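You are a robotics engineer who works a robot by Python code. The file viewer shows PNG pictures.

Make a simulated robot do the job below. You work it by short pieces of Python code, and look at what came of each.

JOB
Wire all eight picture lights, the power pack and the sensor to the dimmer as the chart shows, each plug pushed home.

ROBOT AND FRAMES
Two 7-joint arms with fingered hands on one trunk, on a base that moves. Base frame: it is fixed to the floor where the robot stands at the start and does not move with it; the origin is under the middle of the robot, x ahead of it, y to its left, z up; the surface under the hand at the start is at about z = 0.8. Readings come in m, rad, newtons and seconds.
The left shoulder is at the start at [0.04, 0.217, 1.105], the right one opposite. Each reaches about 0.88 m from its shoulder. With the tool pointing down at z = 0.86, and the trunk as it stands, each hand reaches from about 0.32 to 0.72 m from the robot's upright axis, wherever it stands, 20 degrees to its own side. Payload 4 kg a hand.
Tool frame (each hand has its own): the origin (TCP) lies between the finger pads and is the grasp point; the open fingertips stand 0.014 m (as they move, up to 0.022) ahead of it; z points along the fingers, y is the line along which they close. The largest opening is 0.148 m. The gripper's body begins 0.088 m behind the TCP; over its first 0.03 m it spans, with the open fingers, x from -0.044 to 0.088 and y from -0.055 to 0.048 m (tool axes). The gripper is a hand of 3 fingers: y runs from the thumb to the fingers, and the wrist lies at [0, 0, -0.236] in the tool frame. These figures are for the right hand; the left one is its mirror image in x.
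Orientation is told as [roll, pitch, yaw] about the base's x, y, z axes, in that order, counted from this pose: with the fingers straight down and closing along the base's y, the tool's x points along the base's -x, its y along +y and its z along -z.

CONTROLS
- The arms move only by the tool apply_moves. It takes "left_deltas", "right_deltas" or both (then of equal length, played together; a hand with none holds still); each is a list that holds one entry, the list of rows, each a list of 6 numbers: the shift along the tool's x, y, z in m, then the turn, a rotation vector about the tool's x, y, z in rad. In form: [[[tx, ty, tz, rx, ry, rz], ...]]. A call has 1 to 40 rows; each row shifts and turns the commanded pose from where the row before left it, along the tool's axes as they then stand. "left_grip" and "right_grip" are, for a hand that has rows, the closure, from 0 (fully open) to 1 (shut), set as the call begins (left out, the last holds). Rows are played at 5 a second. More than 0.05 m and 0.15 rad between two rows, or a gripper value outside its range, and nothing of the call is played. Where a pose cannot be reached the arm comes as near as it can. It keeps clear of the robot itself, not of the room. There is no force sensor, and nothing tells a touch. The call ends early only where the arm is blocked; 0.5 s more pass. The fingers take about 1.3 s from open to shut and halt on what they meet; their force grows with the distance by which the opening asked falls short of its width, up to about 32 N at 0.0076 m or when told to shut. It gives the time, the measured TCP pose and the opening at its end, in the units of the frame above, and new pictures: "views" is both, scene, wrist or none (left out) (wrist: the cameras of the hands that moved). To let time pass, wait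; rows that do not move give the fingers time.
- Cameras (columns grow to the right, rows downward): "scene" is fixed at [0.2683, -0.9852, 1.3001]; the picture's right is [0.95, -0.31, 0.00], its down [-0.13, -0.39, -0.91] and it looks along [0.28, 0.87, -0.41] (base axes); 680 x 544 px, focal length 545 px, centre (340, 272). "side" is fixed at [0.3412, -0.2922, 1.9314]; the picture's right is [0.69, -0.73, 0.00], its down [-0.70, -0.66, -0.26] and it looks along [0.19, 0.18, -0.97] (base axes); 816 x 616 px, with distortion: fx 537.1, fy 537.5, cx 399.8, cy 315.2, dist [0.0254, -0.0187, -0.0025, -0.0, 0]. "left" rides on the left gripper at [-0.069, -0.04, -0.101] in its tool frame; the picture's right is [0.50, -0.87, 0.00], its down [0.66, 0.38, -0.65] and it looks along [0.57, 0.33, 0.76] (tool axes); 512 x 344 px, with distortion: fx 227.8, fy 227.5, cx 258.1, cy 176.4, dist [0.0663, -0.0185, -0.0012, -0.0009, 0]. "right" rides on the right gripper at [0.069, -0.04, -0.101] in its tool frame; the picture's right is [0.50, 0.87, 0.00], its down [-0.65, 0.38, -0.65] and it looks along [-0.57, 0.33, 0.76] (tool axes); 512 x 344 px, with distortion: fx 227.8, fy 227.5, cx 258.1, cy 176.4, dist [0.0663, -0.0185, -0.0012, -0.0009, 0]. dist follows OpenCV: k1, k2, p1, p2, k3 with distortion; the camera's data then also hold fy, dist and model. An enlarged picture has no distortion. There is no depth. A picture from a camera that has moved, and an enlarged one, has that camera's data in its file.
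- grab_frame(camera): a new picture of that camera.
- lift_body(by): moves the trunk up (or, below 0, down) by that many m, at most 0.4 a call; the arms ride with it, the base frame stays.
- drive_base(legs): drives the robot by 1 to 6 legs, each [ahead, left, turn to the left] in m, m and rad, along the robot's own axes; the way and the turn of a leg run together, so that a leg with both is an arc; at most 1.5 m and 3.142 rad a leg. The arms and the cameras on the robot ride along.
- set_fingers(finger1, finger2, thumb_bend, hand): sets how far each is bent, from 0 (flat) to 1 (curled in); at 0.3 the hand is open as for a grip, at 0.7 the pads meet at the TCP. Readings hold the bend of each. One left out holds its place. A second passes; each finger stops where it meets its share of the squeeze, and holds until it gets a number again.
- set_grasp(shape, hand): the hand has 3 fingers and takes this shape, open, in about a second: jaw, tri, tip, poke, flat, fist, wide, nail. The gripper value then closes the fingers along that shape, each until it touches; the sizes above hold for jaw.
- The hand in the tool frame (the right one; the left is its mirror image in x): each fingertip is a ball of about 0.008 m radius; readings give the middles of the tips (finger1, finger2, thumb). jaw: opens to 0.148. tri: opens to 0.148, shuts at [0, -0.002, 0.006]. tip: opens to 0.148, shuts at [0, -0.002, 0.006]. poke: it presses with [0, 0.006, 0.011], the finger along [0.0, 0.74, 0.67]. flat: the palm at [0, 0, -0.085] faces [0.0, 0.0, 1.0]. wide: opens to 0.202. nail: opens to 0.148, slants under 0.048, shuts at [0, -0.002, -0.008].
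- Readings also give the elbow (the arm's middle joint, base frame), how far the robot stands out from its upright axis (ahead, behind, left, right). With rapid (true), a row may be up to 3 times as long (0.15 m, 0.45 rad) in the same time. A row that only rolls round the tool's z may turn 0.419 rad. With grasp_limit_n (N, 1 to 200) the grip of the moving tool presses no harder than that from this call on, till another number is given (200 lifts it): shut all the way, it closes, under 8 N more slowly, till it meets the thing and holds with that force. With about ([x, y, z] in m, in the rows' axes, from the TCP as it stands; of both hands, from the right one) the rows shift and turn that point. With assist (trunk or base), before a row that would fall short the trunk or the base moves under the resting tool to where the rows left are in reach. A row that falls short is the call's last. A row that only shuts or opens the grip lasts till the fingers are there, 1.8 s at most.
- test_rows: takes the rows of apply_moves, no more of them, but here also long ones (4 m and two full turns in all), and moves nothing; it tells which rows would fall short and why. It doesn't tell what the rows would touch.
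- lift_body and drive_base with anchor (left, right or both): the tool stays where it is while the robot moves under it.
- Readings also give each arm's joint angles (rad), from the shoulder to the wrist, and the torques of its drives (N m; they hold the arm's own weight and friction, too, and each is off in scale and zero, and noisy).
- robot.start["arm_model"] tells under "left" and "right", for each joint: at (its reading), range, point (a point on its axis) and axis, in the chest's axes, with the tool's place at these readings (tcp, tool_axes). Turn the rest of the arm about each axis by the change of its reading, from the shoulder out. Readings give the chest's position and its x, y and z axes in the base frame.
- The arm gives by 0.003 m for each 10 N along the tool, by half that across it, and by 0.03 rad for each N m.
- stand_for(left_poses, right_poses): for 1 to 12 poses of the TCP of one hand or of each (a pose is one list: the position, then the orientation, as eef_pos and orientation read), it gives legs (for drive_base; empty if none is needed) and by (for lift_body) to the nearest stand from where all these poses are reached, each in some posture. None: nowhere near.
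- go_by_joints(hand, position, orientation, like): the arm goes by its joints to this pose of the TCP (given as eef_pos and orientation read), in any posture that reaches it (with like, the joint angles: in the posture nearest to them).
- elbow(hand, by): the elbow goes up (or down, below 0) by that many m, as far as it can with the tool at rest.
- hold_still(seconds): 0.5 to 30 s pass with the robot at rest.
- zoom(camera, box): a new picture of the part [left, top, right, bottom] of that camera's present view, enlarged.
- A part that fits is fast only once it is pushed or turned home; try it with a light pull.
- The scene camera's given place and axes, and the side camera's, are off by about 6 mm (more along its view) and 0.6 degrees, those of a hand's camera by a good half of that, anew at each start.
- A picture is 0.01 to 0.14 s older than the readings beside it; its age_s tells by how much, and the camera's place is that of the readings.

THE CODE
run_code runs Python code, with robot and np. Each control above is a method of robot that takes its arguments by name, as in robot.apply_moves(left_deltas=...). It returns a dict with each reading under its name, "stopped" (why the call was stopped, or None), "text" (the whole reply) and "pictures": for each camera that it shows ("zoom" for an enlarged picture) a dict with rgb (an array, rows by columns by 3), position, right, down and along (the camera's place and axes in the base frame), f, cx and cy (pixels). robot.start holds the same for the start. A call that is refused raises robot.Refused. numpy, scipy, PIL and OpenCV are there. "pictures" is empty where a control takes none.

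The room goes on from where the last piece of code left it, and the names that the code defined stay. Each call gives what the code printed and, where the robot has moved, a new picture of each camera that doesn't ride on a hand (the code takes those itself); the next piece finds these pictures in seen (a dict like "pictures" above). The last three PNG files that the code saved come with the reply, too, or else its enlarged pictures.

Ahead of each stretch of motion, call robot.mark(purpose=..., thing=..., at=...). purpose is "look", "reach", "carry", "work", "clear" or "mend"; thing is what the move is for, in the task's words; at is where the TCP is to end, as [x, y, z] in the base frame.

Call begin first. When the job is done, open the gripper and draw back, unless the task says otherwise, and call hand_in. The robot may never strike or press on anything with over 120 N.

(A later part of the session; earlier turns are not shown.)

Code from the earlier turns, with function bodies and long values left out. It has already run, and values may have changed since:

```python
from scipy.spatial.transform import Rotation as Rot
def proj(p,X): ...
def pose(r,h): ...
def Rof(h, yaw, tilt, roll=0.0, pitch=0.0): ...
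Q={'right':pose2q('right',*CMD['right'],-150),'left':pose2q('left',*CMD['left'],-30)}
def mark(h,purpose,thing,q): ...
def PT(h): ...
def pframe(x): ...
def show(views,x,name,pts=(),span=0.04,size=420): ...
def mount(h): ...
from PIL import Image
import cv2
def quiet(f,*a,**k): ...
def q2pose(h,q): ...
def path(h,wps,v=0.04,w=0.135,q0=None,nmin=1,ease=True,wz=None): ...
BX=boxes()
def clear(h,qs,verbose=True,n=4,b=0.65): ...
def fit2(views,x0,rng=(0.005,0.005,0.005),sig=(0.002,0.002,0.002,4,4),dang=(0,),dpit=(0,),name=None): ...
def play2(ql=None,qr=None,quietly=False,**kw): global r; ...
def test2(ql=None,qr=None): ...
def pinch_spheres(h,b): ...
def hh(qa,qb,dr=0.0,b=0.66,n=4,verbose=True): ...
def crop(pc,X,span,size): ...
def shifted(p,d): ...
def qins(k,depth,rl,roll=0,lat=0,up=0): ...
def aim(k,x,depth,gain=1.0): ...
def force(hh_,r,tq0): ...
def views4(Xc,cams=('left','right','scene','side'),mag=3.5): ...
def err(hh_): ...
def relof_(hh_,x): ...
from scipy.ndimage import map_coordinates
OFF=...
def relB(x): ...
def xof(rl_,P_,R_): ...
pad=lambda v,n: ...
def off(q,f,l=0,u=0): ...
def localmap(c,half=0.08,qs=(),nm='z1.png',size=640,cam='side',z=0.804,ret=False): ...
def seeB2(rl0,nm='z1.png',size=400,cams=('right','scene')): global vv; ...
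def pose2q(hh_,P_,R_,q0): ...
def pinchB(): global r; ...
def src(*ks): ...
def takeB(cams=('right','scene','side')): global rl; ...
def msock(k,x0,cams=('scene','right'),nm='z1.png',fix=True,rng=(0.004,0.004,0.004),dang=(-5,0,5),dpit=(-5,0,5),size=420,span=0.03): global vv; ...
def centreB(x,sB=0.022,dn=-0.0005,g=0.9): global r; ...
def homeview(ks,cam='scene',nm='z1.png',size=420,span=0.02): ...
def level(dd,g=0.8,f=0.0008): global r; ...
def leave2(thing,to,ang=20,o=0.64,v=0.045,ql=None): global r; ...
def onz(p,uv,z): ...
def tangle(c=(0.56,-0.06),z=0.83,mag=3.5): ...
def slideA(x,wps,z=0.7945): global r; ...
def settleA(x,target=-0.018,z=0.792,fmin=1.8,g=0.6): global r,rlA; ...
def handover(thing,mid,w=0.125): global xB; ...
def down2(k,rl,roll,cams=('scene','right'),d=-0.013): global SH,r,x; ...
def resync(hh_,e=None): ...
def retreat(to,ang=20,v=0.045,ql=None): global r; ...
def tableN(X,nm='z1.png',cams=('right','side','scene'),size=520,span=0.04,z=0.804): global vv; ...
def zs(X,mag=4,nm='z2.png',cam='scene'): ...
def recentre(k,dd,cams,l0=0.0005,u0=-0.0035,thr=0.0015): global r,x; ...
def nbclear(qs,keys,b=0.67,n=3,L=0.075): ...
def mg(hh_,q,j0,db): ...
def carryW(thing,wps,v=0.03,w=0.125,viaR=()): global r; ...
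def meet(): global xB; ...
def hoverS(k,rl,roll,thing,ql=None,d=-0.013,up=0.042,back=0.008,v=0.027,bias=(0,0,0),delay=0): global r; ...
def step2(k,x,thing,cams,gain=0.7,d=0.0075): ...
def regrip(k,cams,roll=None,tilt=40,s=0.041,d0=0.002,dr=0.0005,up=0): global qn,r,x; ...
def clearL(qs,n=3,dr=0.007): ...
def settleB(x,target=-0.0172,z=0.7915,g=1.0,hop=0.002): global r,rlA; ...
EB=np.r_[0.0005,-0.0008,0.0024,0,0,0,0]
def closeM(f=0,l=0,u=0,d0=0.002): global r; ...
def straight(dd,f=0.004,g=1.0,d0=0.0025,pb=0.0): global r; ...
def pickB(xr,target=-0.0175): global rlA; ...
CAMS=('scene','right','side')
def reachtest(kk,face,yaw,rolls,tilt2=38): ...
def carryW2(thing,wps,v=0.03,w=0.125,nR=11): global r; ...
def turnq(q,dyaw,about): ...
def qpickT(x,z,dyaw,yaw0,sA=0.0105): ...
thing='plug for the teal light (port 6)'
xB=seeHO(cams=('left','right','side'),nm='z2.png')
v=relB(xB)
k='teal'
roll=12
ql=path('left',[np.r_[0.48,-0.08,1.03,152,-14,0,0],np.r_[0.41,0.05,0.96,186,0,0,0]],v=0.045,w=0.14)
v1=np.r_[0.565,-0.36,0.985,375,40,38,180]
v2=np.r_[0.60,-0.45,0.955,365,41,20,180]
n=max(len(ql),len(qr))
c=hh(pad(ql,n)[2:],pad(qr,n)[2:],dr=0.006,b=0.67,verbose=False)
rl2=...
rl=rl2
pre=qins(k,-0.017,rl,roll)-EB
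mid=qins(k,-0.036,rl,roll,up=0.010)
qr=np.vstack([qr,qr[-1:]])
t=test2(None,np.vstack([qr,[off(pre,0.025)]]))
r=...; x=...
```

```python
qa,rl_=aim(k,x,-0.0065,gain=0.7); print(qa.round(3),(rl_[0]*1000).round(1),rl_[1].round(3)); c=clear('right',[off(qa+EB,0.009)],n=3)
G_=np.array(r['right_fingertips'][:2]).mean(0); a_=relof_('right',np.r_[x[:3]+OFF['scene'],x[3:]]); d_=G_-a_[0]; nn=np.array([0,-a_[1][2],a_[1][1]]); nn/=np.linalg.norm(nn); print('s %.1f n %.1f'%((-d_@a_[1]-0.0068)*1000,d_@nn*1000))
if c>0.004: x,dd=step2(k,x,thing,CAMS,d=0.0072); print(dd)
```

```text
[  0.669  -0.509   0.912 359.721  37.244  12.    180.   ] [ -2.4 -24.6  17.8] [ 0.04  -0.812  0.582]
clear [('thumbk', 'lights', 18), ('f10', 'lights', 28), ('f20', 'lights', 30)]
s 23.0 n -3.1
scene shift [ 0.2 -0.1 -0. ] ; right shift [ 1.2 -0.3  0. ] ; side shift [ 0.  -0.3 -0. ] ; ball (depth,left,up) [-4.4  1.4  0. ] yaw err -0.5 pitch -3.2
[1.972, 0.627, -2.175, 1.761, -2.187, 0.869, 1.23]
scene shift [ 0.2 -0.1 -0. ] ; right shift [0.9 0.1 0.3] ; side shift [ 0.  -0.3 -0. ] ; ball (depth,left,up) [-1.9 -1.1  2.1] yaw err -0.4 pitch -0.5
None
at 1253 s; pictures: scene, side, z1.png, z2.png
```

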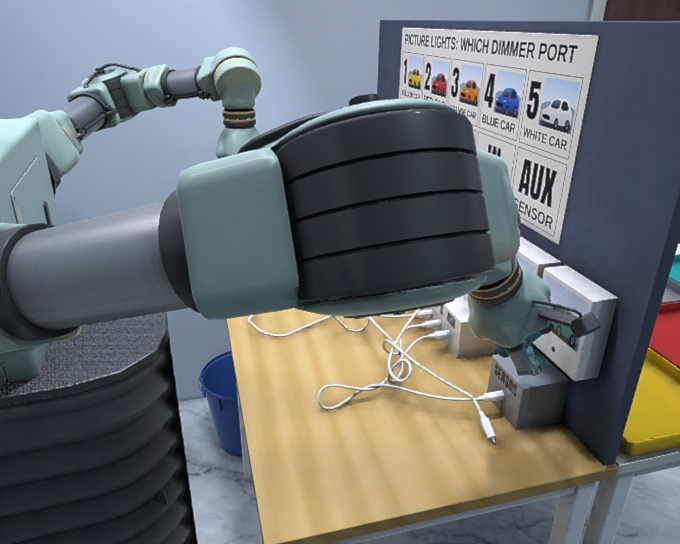

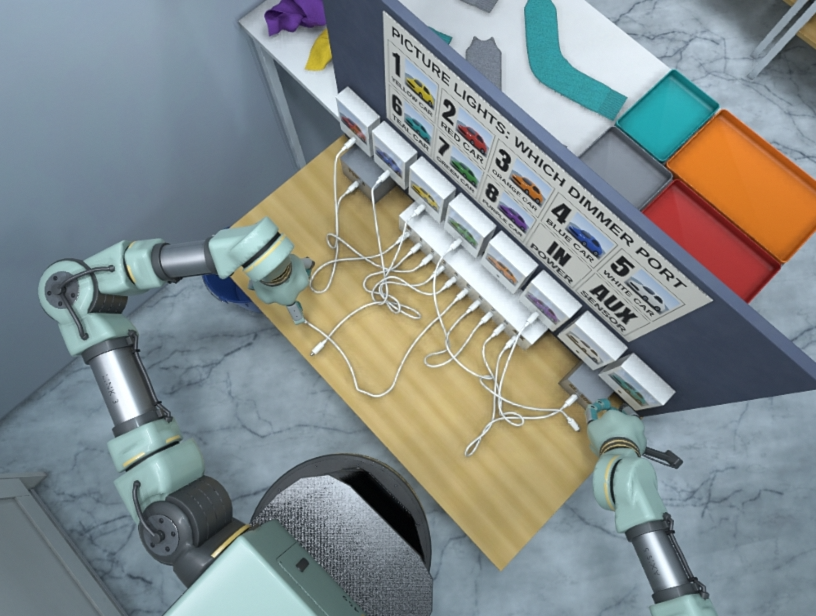

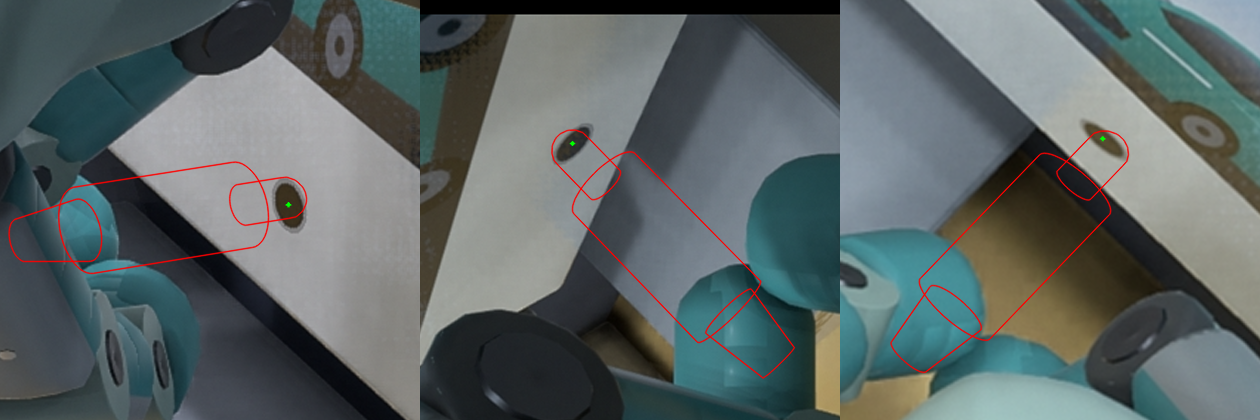

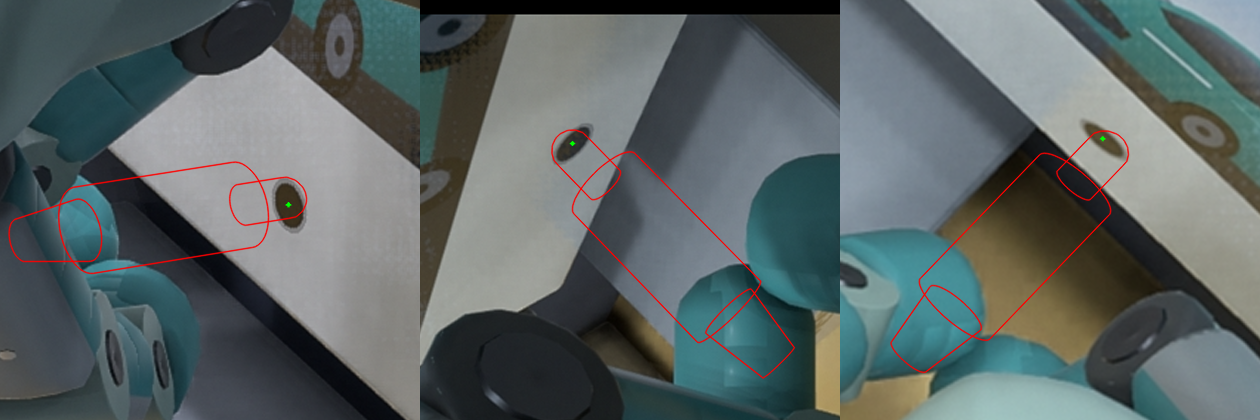

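```python
print(Q['right'].round(3),r['right_fingertips'],r['right_bend'],r['right_joint angles'])
im1=localmap([0.56,-0.40],0.19,[],size=800,ret=True,z=0.808)
z=robot.zoom(camera='scene',box=[440,370,540,460])['pictures']['zoom']; im2=cv2.resize(z['rgb'],(1000,800),interpolation=cv2.INTER_CUBIC)
Image.fromarray(np.hstack([im1,im2])).save('z1.png')
homeview(['sensor','purple','6','green'],cam='side',nm='z2.png',size=360)
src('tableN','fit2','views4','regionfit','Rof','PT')
```

```text
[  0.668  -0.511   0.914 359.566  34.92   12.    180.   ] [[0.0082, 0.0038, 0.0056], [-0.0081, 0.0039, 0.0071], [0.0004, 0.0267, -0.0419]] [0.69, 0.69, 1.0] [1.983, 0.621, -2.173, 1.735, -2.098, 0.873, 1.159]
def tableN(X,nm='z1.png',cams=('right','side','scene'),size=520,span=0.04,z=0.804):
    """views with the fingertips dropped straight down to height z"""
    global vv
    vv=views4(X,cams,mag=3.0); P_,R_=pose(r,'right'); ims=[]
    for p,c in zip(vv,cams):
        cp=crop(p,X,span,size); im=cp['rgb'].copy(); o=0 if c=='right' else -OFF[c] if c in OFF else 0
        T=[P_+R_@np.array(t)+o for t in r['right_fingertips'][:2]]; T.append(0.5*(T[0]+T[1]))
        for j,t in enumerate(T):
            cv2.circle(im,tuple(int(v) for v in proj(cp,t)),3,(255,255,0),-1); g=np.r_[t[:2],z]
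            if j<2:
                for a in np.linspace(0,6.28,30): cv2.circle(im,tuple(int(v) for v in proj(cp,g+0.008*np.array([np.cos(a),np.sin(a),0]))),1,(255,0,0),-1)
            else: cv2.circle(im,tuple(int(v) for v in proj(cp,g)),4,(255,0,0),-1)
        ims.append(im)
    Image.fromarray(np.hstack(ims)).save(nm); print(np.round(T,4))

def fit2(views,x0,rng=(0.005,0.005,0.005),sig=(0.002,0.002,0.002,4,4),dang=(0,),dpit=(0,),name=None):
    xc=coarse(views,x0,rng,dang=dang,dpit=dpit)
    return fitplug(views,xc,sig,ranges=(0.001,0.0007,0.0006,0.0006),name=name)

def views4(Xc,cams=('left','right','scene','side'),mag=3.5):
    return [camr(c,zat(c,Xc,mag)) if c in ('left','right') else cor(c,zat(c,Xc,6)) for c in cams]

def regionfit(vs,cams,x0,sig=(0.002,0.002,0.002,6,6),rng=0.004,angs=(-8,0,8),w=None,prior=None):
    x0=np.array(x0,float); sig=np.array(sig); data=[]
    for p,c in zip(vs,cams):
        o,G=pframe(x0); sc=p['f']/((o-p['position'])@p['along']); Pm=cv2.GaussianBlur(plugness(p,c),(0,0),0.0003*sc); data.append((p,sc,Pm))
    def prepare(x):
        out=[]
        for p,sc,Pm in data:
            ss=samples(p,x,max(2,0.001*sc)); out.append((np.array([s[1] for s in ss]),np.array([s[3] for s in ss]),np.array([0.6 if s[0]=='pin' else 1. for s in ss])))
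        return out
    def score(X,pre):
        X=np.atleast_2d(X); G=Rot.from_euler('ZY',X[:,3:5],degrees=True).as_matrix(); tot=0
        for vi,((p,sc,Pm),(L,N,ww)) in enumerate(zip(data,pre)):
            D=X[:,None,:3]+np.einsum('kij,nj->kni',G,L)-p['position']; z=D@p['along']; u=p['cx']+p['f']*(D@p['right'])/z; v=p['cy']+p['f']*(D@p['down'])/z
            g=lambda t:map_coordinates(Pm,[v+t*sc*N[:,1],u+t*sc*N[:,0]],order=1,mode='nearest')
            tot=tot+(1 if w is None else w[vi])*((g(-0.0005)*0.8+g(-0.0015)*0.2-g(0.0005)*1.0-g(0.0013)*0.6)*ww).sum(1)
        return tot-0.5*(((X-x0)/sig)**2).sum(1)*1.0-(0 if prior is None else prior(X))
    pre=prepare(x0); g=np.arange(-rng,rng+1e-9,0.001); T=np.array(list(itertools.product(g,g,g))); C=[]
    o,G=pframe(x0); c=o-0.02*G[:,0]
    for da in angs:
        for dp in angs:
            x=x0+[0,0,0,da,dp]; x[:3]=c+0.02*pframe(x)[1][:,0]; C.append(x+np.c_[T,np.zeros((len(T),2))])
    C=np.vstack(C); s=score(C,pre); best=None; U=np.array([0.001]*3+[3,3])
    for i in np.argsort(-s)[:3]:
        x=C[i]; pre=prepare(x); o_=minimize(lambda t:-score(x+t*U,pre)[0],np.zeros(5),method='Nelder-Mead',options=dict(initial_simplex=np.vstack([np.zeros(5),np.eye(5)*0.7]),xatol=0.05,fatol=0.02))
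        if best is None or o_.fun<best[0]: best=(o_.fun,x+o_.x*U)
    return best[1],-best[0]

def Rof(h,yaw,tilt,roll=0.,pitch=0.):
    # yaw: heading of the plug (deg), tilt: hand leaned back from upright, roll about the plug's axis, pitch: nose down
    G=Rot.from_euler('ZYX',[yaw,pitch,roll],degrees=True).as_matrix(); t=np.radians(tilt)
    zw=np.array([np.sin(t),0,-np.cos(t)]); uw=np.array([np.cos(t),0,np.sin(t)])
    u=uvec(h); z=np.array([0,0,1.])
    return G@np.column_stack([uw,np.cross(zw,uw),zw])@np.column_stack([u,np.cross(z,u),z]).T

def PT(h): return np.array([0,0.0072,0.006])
at 1253 s; pictures: z1.png, z2.png
```

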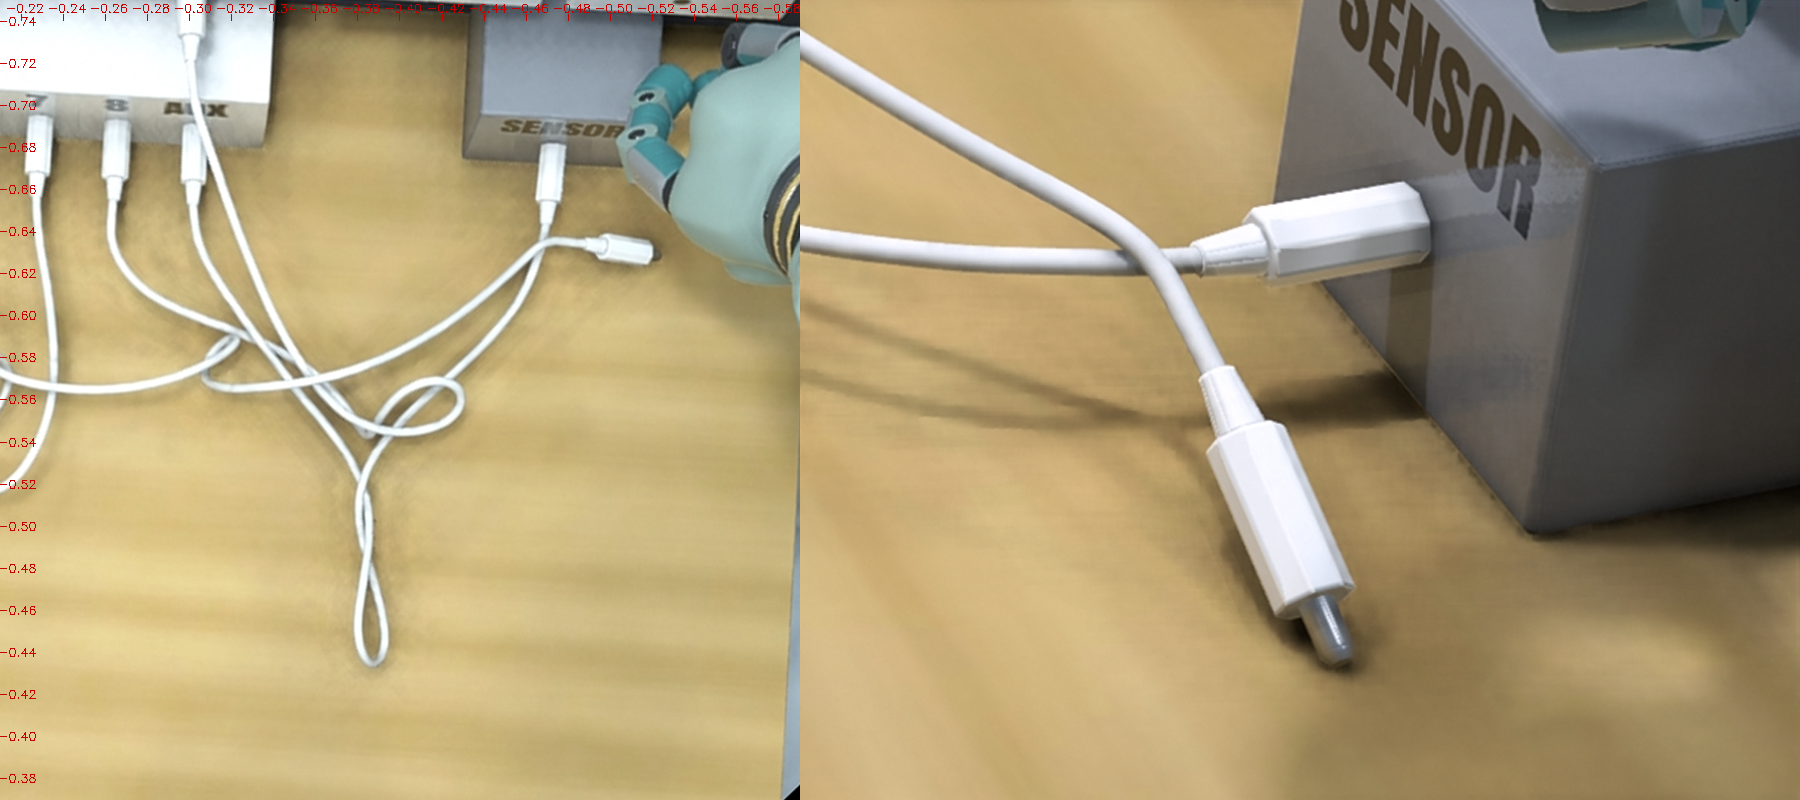

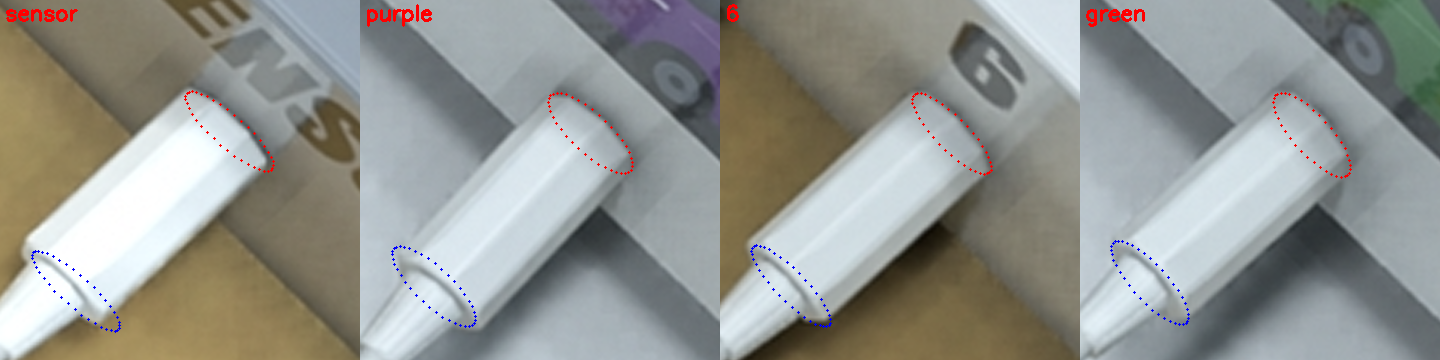

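```python
x0=np.r_[0.628,-0.521,0.8035,-98,22]
vv=views4(x0[:3]-0.018*pframe(x0)[1][:,0],('scene','side'))
xG=quiet(fit2,vv,x0,(0.004,0.004,0.003),(0.003,0.003,0.002,8,8),(-8,-4,0,4,8),(-8,-4,0,4,8)); show(vv,xG,'z1.png',span=0.034,size=500); print(xG.round(4))
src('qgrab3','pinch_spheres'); print(BX)
```

```text
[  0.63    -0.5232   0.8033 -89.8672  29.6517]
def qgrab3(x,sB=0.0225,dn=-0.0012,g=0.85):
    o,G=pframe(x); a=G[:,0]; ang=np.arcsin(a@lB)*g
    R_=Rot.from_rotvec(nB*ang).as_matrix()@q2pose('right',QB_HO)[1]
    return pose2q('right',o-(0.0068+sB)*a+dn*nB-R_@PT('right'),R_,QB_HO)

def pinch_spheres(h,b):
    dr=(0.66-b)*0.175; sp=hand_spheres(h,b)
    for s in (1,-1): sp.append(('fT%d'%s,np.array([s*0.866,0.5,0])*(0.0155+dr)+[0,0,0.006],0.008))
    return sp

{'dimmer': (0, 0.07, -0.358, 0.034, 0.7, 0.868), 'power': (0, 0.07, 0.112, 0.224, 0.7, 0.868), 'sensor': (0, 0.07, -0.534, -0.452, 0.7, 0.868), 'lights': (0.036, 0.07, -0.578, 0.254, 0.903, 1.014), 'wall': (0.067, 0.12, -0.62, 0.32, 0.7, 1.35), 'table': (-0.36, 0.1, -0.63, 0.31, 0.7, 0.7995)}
at 1253 s; pictures: z1.png
```

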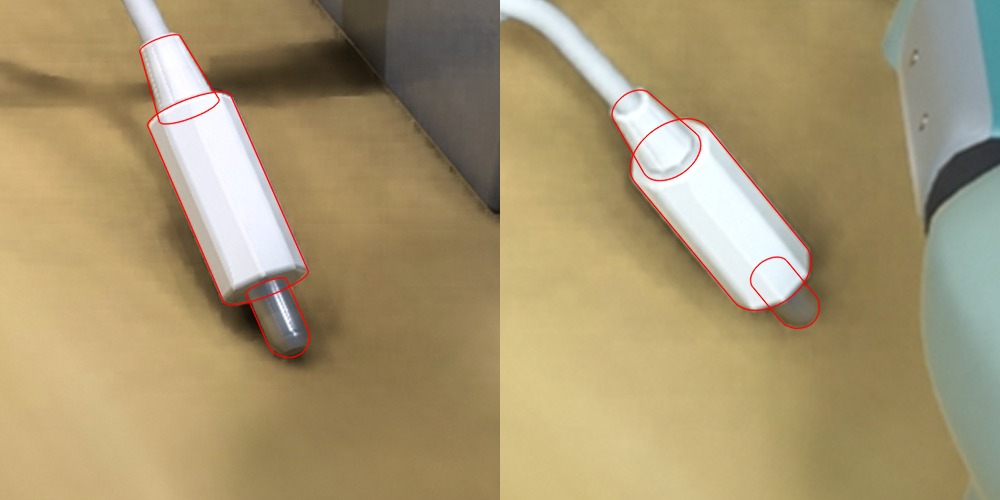

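```python
def qbody(x,s,tilt,roll,ref,flip=False):
    o,G=pframe(x); X=o-(0.0068+s)*G[:,0]
    R_=Rof('right',x[3]+(180 if flip else 0),tilt,roll,-x[4] if flip else x[4])@Rot.from_euler('z',180,degrees=True).as_matrix()
    return pose2q('right',X-R_@PT('right'),R_,ref)
for tilt in (45,35):
  for roll in (-40,-25,-10,0,10,25,40):
    q=qbody(xG,0.022,tilt,roll,np.r_[0,0,0,270,15,0,180]); c=quiet(clear,'right',[q],b=0.655); 
    import io,contextlib
    s_=io.StringIO()
    with contextlib.redirect_stdout(s_): clear('right',[q],n=2,b=0.655); nbclear([q],['sensor'],b=0.655,n=1,L=0.05)
    print(tilt,roll,q[3:6].round(0),s_.getvalue().replace('\n',' '))
print([(n_,np.round(c_*1000).tolist(),r_) for n_,c_,r_ in pinch_spheres('right',0.655)])
```

```text
45 -40 [293.   8. -34.] clear [('wrist', 'wall', -62), ('wrist', 'lights', -59)] neigh [(('f21', 'sensor'), -2)] 
45 -25 [283.  13. -22.] clear [('wrist', 'lights', -36), ('wrist', 'wall', -24)] neigh [(('f21', 'sensor'), -12)] 
45 -10 [275.  15.  -9.] clear [('f21', 'sensor', -11), ('f22', 'sensor', -11)] neigh [(('f21', 'sensor'), -11)] 
45 0 [270.  15.  -0.] clear [('f21', 'sensor', -11), ('f22', 'sensor', -3)] neigh [(('f21', 'sensor'), -4)] 
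45 10 [265.  15.   9.] clear [('f21', 'sensor', -11), ('f20', 'sensor', 3)] neigh [(('f20', 'sensor'), 0)] 
45 25 [257.  13.  22.] clear [('f21', 'sensor', -4), ('f10', 'table', 7)] neigh [(('thumb', 'sensor'), 6)] 
45 40 [248.   8.  34.] clear [('f10', 'table', 2), ('f21', 'sensor', 6)] neigh [(('thumb', 'sensor'), 5)] 
35 -40 [293.  -2. -34.] clear [('wrist', 'wall', -62), ('wrist', 'lights', -46)] neigh [(('f21', 'sensor'), -6)] 
35 -25 [283.   3. -22.] clear [('wrist', 'wall', -37), ('wrist', 'lights', -33)] neigh [(('f21', 'sensor'), -14)] 
35 -10 [275.   5.  -9.] clear [('f21', 'sensor', -11), ('f22', 'sensor', -5)] neigh [(('f21', 'sensor'), -5)] 
35 0 [270.   5.  -0.] clear [('f21', 'sensor', -11), ('f20', 'sensor', 2)] neigh [(('f20', 'sensor'), 0)] 
35 10 [265.   5.   9.] clear [('f21', 'sensor', -9), ('f20', 'sensor', 4)] neigh [(('f20', 'sensor'), 4)] 
35 25 [257.   3.  22.] clear [('f21', 'sensor', -1), ('f10', 'table', 8)] neigh [(('f20', 'sensor'), 10)] 
35 40 [248.  -2.  34.] clear [('f10', 'table', 3), ('f11', 'table', 10)] neigh [(('thumb', 'sensor'), 9)] 
[('cam', [78.0, -45.0, -112.0], 0.023), ('palm', [0.0, 0.0, -110.0], 0.05), ('neck', [0.0, 0.0, -170.0], 0.045), ('wrist', [0.0, 0.0, -236.0], 0.062), ('f10', [22.0, 13.0, -4.0], 0.011), ('f10', [30.0, 17.0, -13.0], 0.011), ('f11', [38.0, 22.0, -23.0], 0.011), ('f11', [46.0, 27.0, -33.0], 0.011), ('f11', [54.0, 31.0, -43.0], 0.011), ('f12', [48.0, 28.0, -60.0], 0.011), ('f12', [42.0, 24.0, -78.0], 0.011), ('f12', [36.0, 21.0, -95.0], 0.011), ('f20', [-22.0, 13.0, -4.0], 0.011), ('f20', [-30.0, 17.0, -13.0], 0.011), ('f21', [-38.0, 22.0, -23.0], 0.011), ('f21', [-46.0, 27.0, -33.0], 0.011), ('f21', [-54.0, 31.0, -43.0], 0.011), ('f22', [-48.0, 28.0, -60.0], 0.011), ('f22', [-42.0, 24.0, -78.0], 0.011),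 ('f22', [-36.0, 21.0, -95.0], 0.011), ('thumb', [0.0, 28.0, -39.0], 0.011), ('thumbk', [0.0, -25.0, -40.0], 0.013), ('fT1', [14.0, 8.0, 6.0], 0.008), ('fT-1', [-14.0, 8.0, 6.0], 0.008)]
at 1253 s; pictures: none, as the robot has not moved
```

```python
def along(q,d):
    o=q.copy(); o[:3]-=d*q2pose('right',q)[1][:,2]; return o
q0=Q['right'].copy(); b0=off(q0,-0.04,0,0.005)
for tilt,roll_ in ((42,36),(42,42),(38,36)):
    qg=qbody(xG,0.0215,tilt,roll_,np.r_[0,0,0,270,15,0,180]); up=along(qg,0.05); up[2]+=0.02
    m=np.r_[0.595,-0.51,0.915,305,20,25,180]
    qs=path('right',[b0,m,up,along(qg,0.02),qg],v=0.04,w=0.2)
    print(tilt,roll_,qg.round(3),len(qs),test2(None,qs)[:300]); clear('right',qs,n=3,b=0.655); nbclear(qs,['sensor'],b=0.655,n=2,L=0.05)
```

```text
42 36 [  0.63   -0.499   0.817 250.362   6.867  30.718 180.   ] 13 every row is in reach
clear [('f10', 'table', 3), ('f21', 'sensor', 5), ('f11', 'table', 11)]
neigh [(('thumb', 'sensor'), 6), (('f10', 'sensor'), 9)]
42 42 [  0.63   -0.499   0.817 246.122   4.547  35.557 180.   ] 14 every row is in reach
clear [('f10', 'table', 2), ('f11', 'table', 7), ('f21', 'sensor', 10)]
neigh [(('thumb', 'sensor'), 5), (('f10', 'sensor'), 8)]
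38 36 [  0.63   -0.499   0.817 250.362   2.867  30.718 180.   ] 13 every row is in reach
clear [('f10', 'table', 4), ('f21', 'sensor', 7), ('f11', 'table', 12)]
neigh [(('thumb', 'sensor'), 8), (('f10', 'sensor'), 10)]
at 1253 s; pictures: scene, side
```

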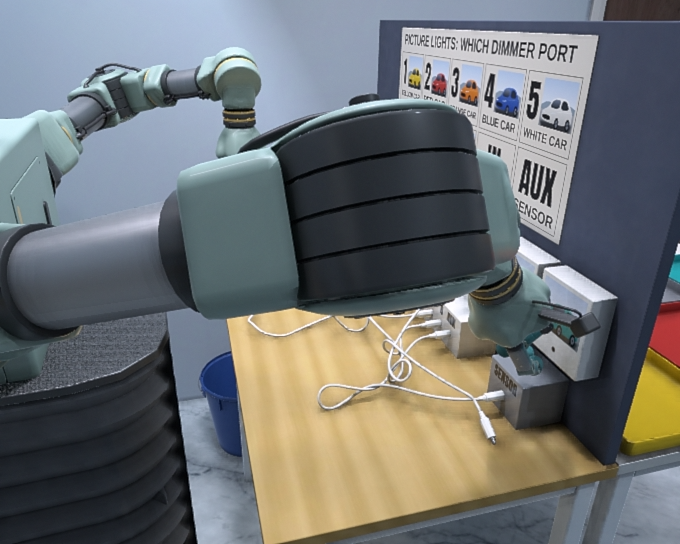

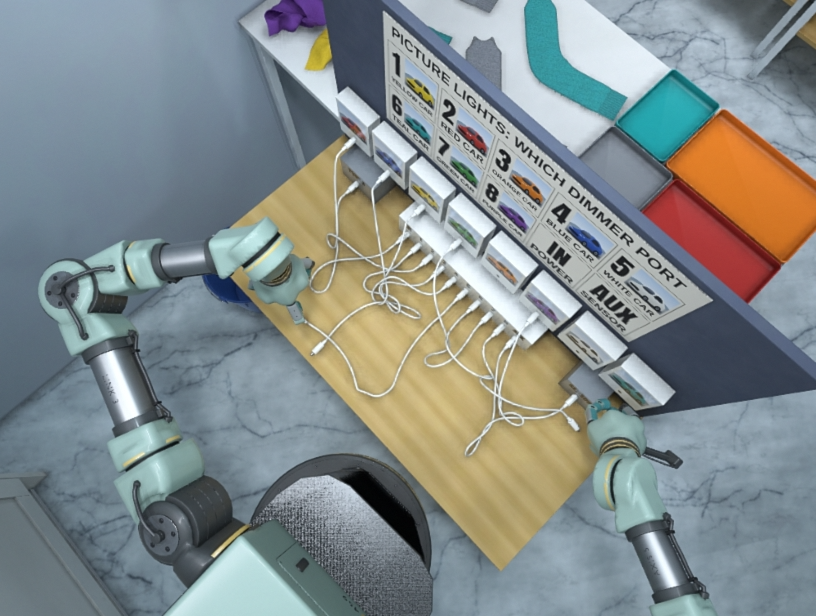

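```python
def angprofile(x,views,s0=0.010,s1=0.028,R0=0.0062):
    """brightness round the body by angle (0 = plug's left, 90 = up), per view"""
    o,G=pframe(x); an=np.arange(-90,270,2.); out=[]
    for p in views:
        g=p['rgb'].astype(float).mean(2); pr=[]
        for a in np.radians(an):
            nrm=np.cos(a)*G[:,1]+np.sin(a)*G[:,2]; P=np.array([o-s*G[:,0]+R0*nrm for s in np.linspace(s0,s1,20)])
            vis=nrm@(p['position']-o)/np.linalg.norm(p['position']-o); uv=proj(p,P)
            pr.append(map_coordinates(g,[uv[:,1],uv[:,0]],order=1).mean() if vis>0.25 else np.nan)
        out.append(np.array(pr))
    return an,out
ims=[]
for p in vv:
    cp=crop(p,xG[:3]-0.018*pframe(xG)[1][:,0],0.022,640); im=cp['rgb'].astype(float); im=np.clip((im-120)*2.2,0,255).astype(np.uint8).copy(); o,G=pframe(xG)
    for a in range(-30,211,30):
        nrm=np.cos(np.radians(a))*G[:,1]+np.sin(np.radians(a))*G[:,2]
        if nrm@(p['position']-o)>0:
            for s in (0.0075,0.031):
                u=proj(cp,o-s*G[:,0]+0.0064*nrm); cv2.circle(im,(int(u[0]),int(u[1])),3,(255,0,0),-1)
            cv2.putText(im,str(a),(int(u[0])-12,int(u[1])-8),0,0.5,(0,0,255),1)
    ims.append(im)
Image.fromarray(np.hstack(ims)).save('z1.png')
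an,prs=angprofile(xG,vv)
for pr in prs:
    d=np.abs(np.diff(pr)); print([(int(an[i]+1),round(d[i],1)) for i in range(1,len(d)-1) if d[i]>1.0 and d[i]>=d[i-1] and d[i]>=d[i+1]])
print(pframe(xG)[1].round(2))
```

```text
[(69, np.float64(13.0)), (77, np.float64(1.9)), (115, np.float64(1.8)), (121, np.float64(5.8)), (153, np.float64(8.9)), (163, np.float64(14.3))]
[(69, np.float64(9.6)), (115, np.float64(1.1)), (121, np.float64(4.0)), (161, np.float64(8.7))]
[[ 0.    1.    0.  ]
 [-0.87  0.   -0.49]
 [-0.49  0.    0.87]]
at 1253 s; pictures: z1.png
```

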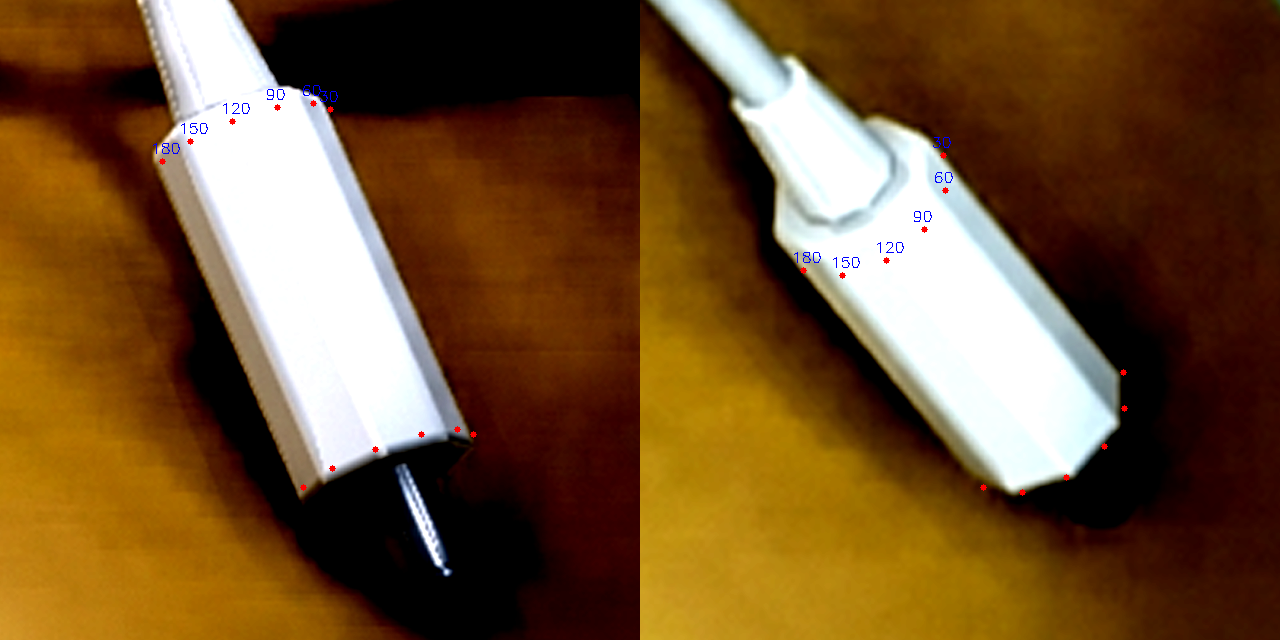

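```python
qg=qbody(xG,0.0215,43,41,np.r_[0,0,0,270,15,0,180]); up=along(qg,0.055); up[2]+=0.012; hov=along(qg,0.03)
m=np.r_[0.595,-0.51,0.915,305,20,25,180]
qs=path('right',[b0-EB,m,up-EB,hov-EB],v=0.03,w=0.13); qs=np.vstack([qs,qs[-1:]]); t=test2(None,np.vstack([qs,[qg-EB]])); print(len(qs),qg.round(3),t[:200])
c=clear('right',qs+EB,n=3,b=0.645); c2=nbclear(qs+EB,['sensor'],b=0.645,n=2,L=0.05)
if 'every row' in t and c>0.005:
    mark('right','mend',thing,qg); r=robot.set_fingers(finger1=0.645,finger2=0.645,hand='right'); r=play2(None,qs,quietly=True,grasp_limit_n=16); print(r['right_fingertips'],r['right_joint angles'],err('right'),r['right_elbow'])
    vv=views4(xG[:3]-0.018*pframe(xG)[1][:,0],('right','scene','side'),mag=3.0)
    xr_=quiet(fit2,vv[:1],np.r_[xG[:3]+OFF['scene'],xG[3:]],(0.004,0.004,0.004),(0.002,0.002,0.002,1,1)); print(xr_.round(4),(xr_[:3]-xG[:3]).round(4))
    show([shifted(vv[0],xG[:3]-xr_[:3])]+vv[1:],xG,'z1.png',span=0.04,size=480)
```

```text
19 [  0.63   -0.499   0.817 246.862   5.973  34.761 180.   ] every row is in reach
clear [('f10', 'table', 26), ('f20', 'sensor', 28), ('f21', 'sensor', 29)]
neigh [(('fT1', 'sensor'), 10), (('f10', 'sensor'), 11)]
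[[0.0167, 0.0098, 0.0057], [-0.0162, 0.0084, 0.0057], [-0.0004, 0.0282, -0.0384]] [1.754, 0.36, -2.046, 1.785, -2.573, 1.712, 3.021] [ 0.0011 -0.0029  0.0035  0.      0.      0.      0.    ] [0.4109, -0.6617, 1.16]
[  0.628   -0.5236   0.8033 -89.7697  29.5136] [-0.002  -0.0004 -0.    ]
at 1258 s; pictures: scene, side, z1.png
```

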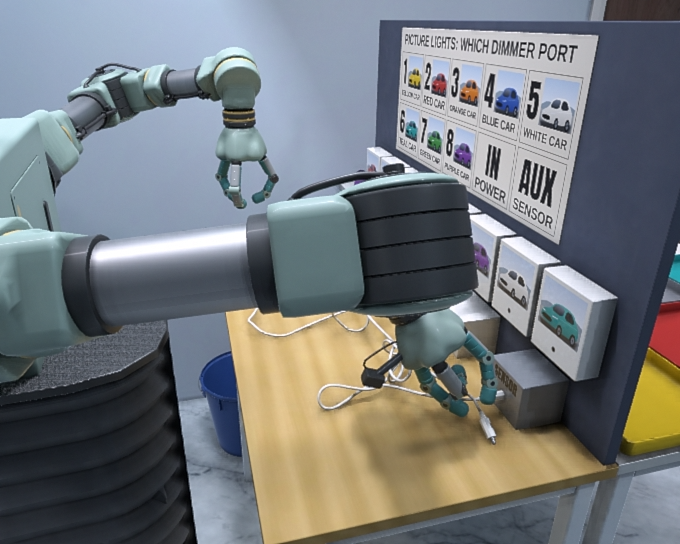

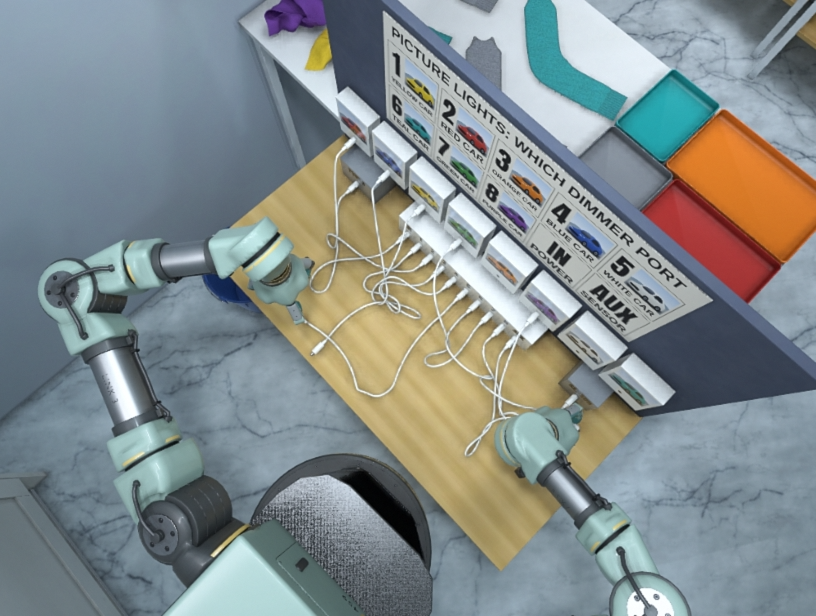

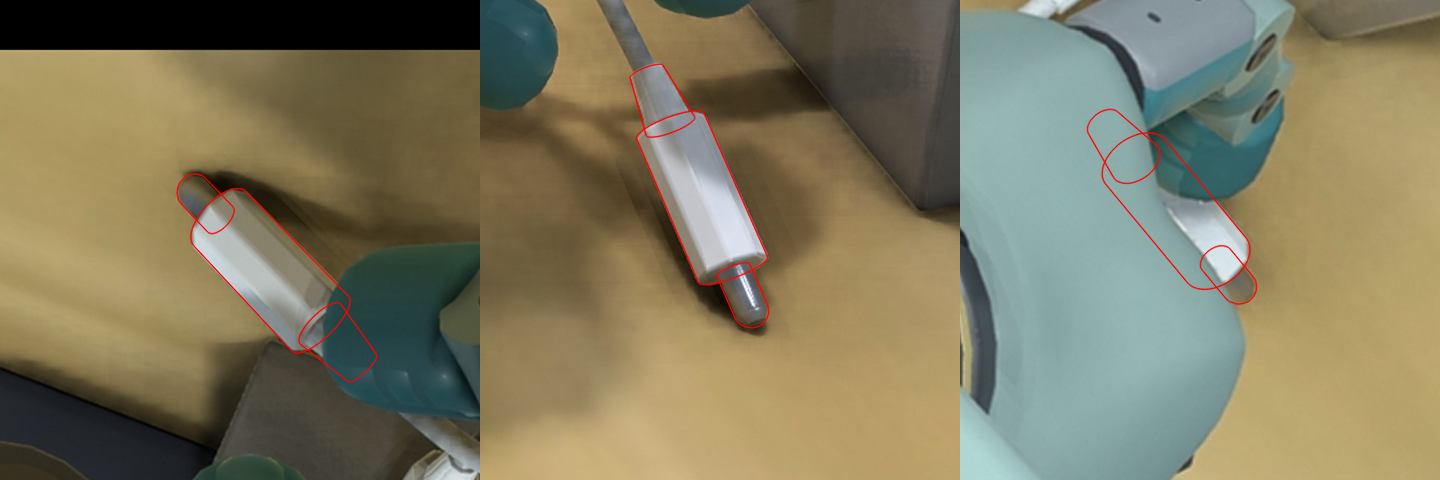

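```python
def tipover(X,o3,cams=('scene','side','right'),span=0.045,size=560,nm='z1.png',x=None,xr=None):
    global vv
    vv=views4(X,cams,mag=2.6); P_,R_=pose(r,'right'); ims=[]
    for p,c in zip(vv,cams):
        cp=crop(p,X,span,size); im=cp['rgb'].copy(); o=0 if c=='right' else o3
        for t in r['right_fingertips']:
            T=P_+R_@np.array(t)+o; u=proj(cp,T); rad=0.008*cp['f']/((T-cp['position'])@cp['along']); cv2.circle(im,(int(round(u[0])),int(round(u[1]))),int(round(rad)),(255,0,0),1); cv2.circle(im,(int(round(u[0])),int(round(u[1]))),2,(255,255,0),-1)
        ims.append(im)
    Image.fromarray(np.hstack(ims)).save(nm)
P_,R_=pose(r,'right'); tipover(P_+R_@PT('right')+0.008*R_[:,2],-OFF['scene'])
print('ray',(R_@mount('right')['along']).round(2),'axes',R_.round(2))
```

```text
ray [ 0.93 -0.14 -0.33] axes [[-0.76  0.45  0.47]
 [ 0.32  0.89 -0.33]
 [-0.57 -0.09 -0.82]]
at 1258 s; pictures: z1.png
```

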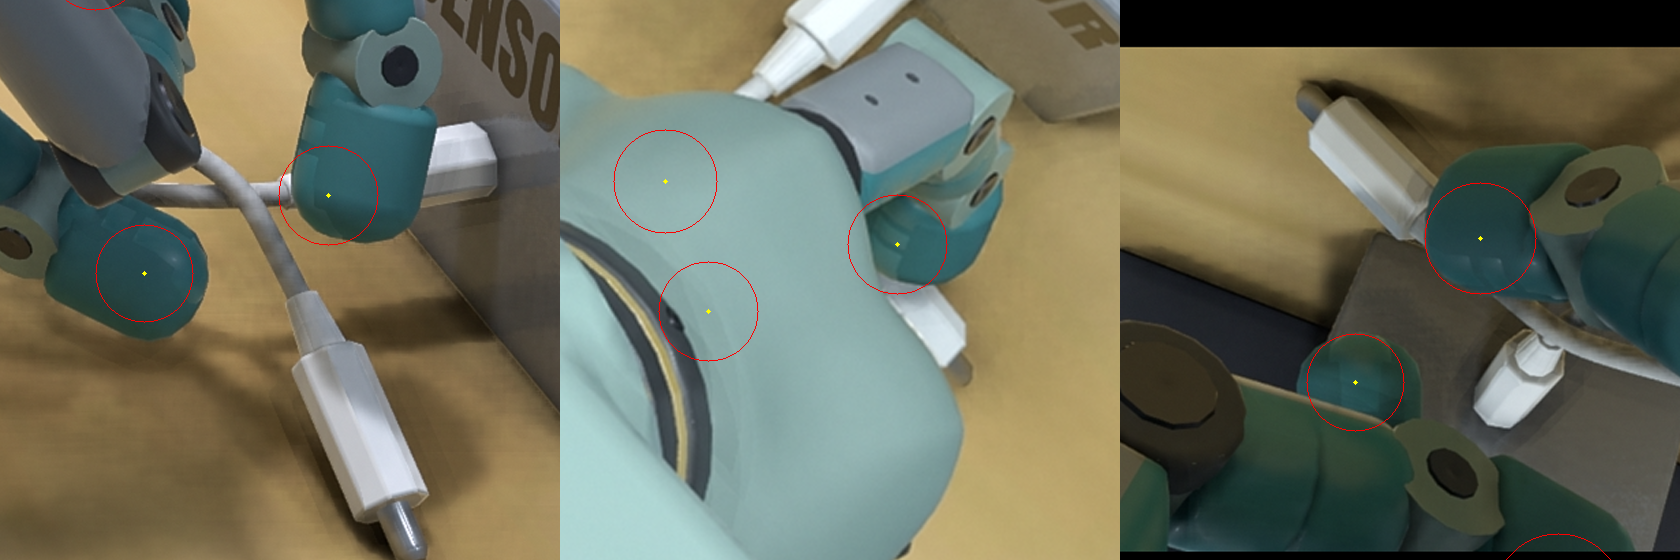

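```python
xGr=xG+np.r_[0,-0.0007,-0.0007,0,0]
def relP(x):
    o,G=pframe(x); P_,R_=pose(r,'right'); d=P_+R_@PT('right')-o; a=G[:,0]; n=-R_[:,2]+(R_[:,2]@a)*a; n/=np.linalg.norm(n)
    v=np.array([-d@a-0.0068,d@n,d@np.cross(n,a)]); print('pinch point: s, n, left mm',(v*1000).round(1)); return v,a,n
qg=qbody(xGr,0.022,43,41,qg); v,a_,n_=relP(xGr); qg[:3]+=0.0004*n_+0.0006*np.cross(n_,a_); e=err('right')
qs=[along(qg,0.02)-e,along(qg,0.011)-e,along(qg,0.004)-e,qg-e,qg-e]; t=test2(None,qs); print(t[:200])
if 'every row' in t:
    tq=np.array(r['right_joint torques']); r=play2(None,qs,quietly=True); print('F',force('right',r,tq),r['right_fingertips'],err('right')); relP(xGr)
    vv=views4(xG[:3]-0.018*pframe(xG)[1][:,0],('right','scene'),mag=3.0)
    xs_=quiet(fit2,vv[1:],xG,(0.002,0.002,0.001),(0.001,0.001,0.0005,3,3)); xr_=quiet(fit2,vv[:1],xGr,(0.003,0.003,0.003),(0.0015,0.0015,0.0015,2,2)); print(xs_.round(4),xr_.round(4)); relP(xr_)
    show([shifted(vv[0],xs_[:3]-xr_[:3]),vv[1]],xs_,'z2.png',span=0.036,size=520); tipover(xG[:3]-0.025*pframe(xG)[1][:,0],np.r_[0,0.0007,0.0007],span=0.036,size=520)
```

```text
pinch point: s, n, left mm [41.5 23.3  1.8]
every row is in reach
F [-0.9  0.4  0.5] [[0.0167, 0.0098, 0.0057], [-0.0162, 0.0084, 0.0057], [-0.0004, 0.0282, -0.0384]] [-0.0006 -0.0027  0.0035  0.      0.      0.      0.    ]
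pinch point: s, n, left mm [22.1  1.4 -0.7]
[  0.6304  -0.5226   0.8029 -90.0207  29.1796] [  0.6291  -0.5233   0.8018 -89.5499  29.2306]
pinch point: s, n, left mm [22.   1.6  0.8]
at 1260 s; pictures: scene, side, z2.png, z1.png
```

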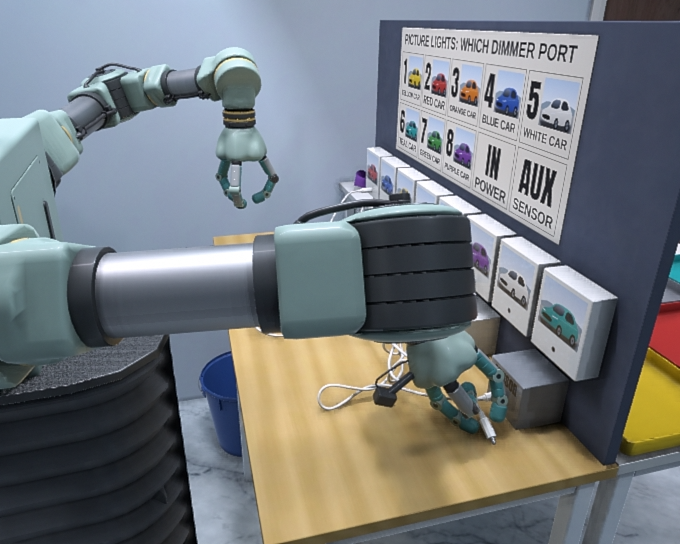

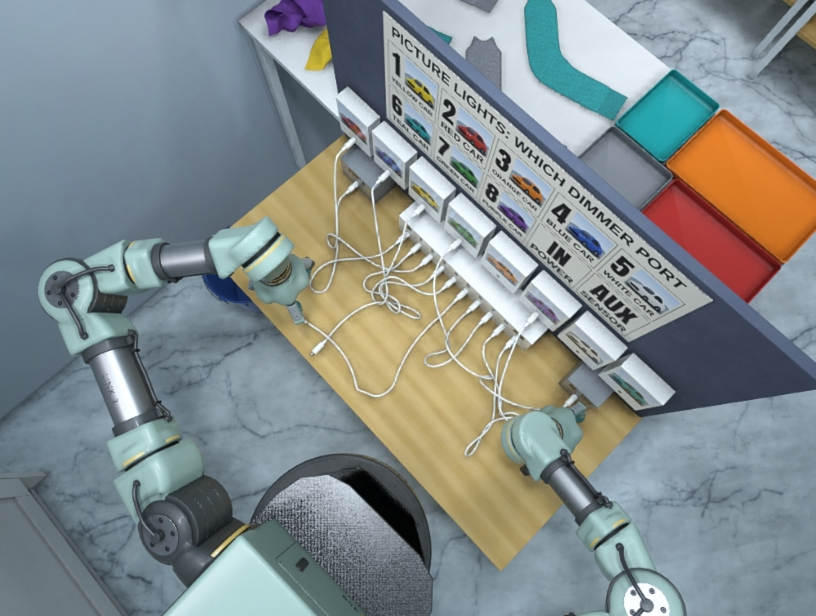

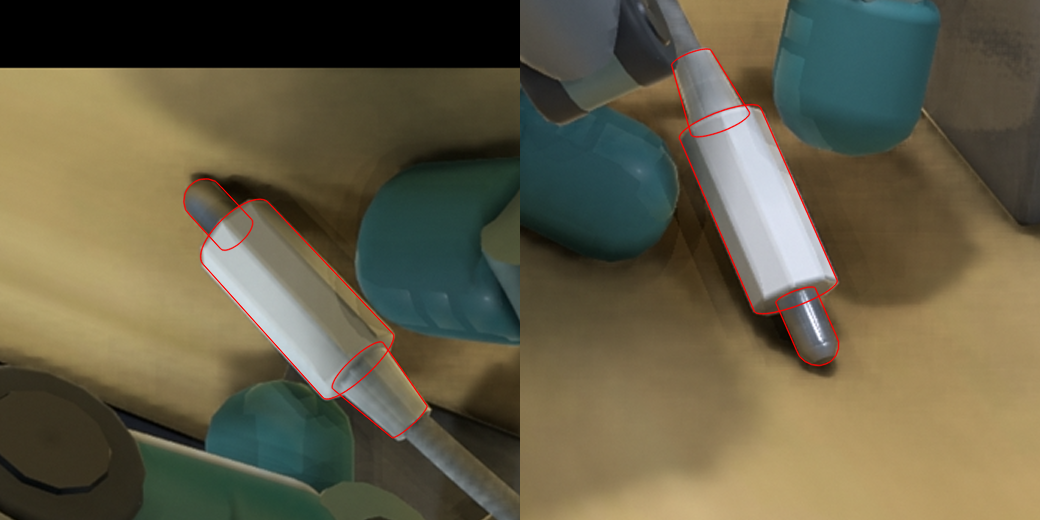

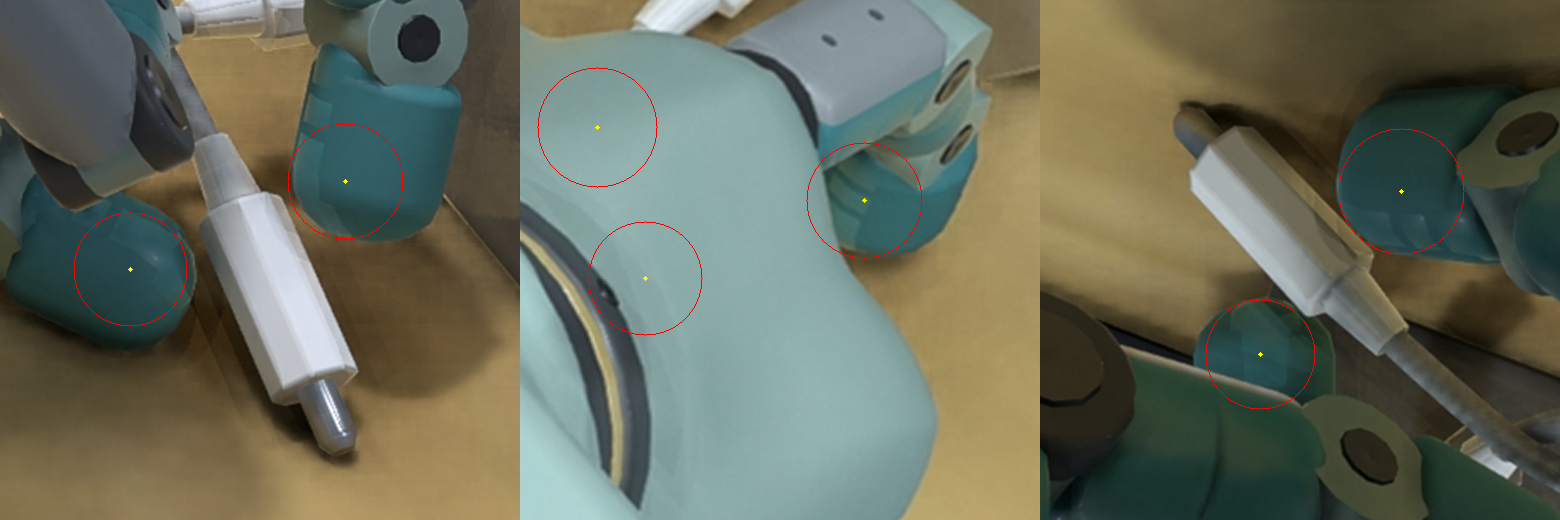

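```python
q=Q['right'].copy(); q[:3]+=-0.0008*n_+0.0005*a_; r=play2(None,[q,q],quietly=True); relP(xGr)
ok=pinchB(); print(ok)
rl=relof_('right',xGr); rl=seeB2(rl,cams=('right','scene')) if False else rl
vv=views4(xG[:3]-0.018*pframe(xG)[1][:,0],('right','scene'),mag=3.0); vv[1]=shifted(vv[1],np.r_[0,-0.0007,-0.0007])
xq=quiet(fit2,vv,xGr,(0.003,0.003,0.003),(0.002,0.002,0.002,6,6),(-6,0,6),(-6,0,6)); show(vv,xq,'z1.png',span=0.034,size=500); rl=relof_('right',xq)
def ninfo(rl):
    G_=np.array(r['right_fingertips'][:2]).mean(0); d=G_-rl[0]; a=rl[1]; nn=np.array([0,-a[2],a[1]]); nn/=np.linalg.norm(nn)
    print('in pinch',(rl[0]*1000).round(1),a.round(3),'tilt %.1f s %.1f n %.1f'%(np.degrees(np.arctan2(a[2],-a[1])),(-d@a-0.0068)*1000,d@nn*1000))
ninfo(rl)
```

```text
pinch point: s, n, left mm [22.9 -0.3  1. ]
[0.65, 0.68, 1.0] [[0.0141, 0.0056, 0.0067], [-0.0088, 0.0043, 0.0072]] sep 0.0229
True
in pinch [  3.1 -17.8  24.3] [ 0.032 -0.824  0.566] tilt 34.5 s 21.7 n 1.4
at 1262 s; pictures: scene, side, z1.png
```

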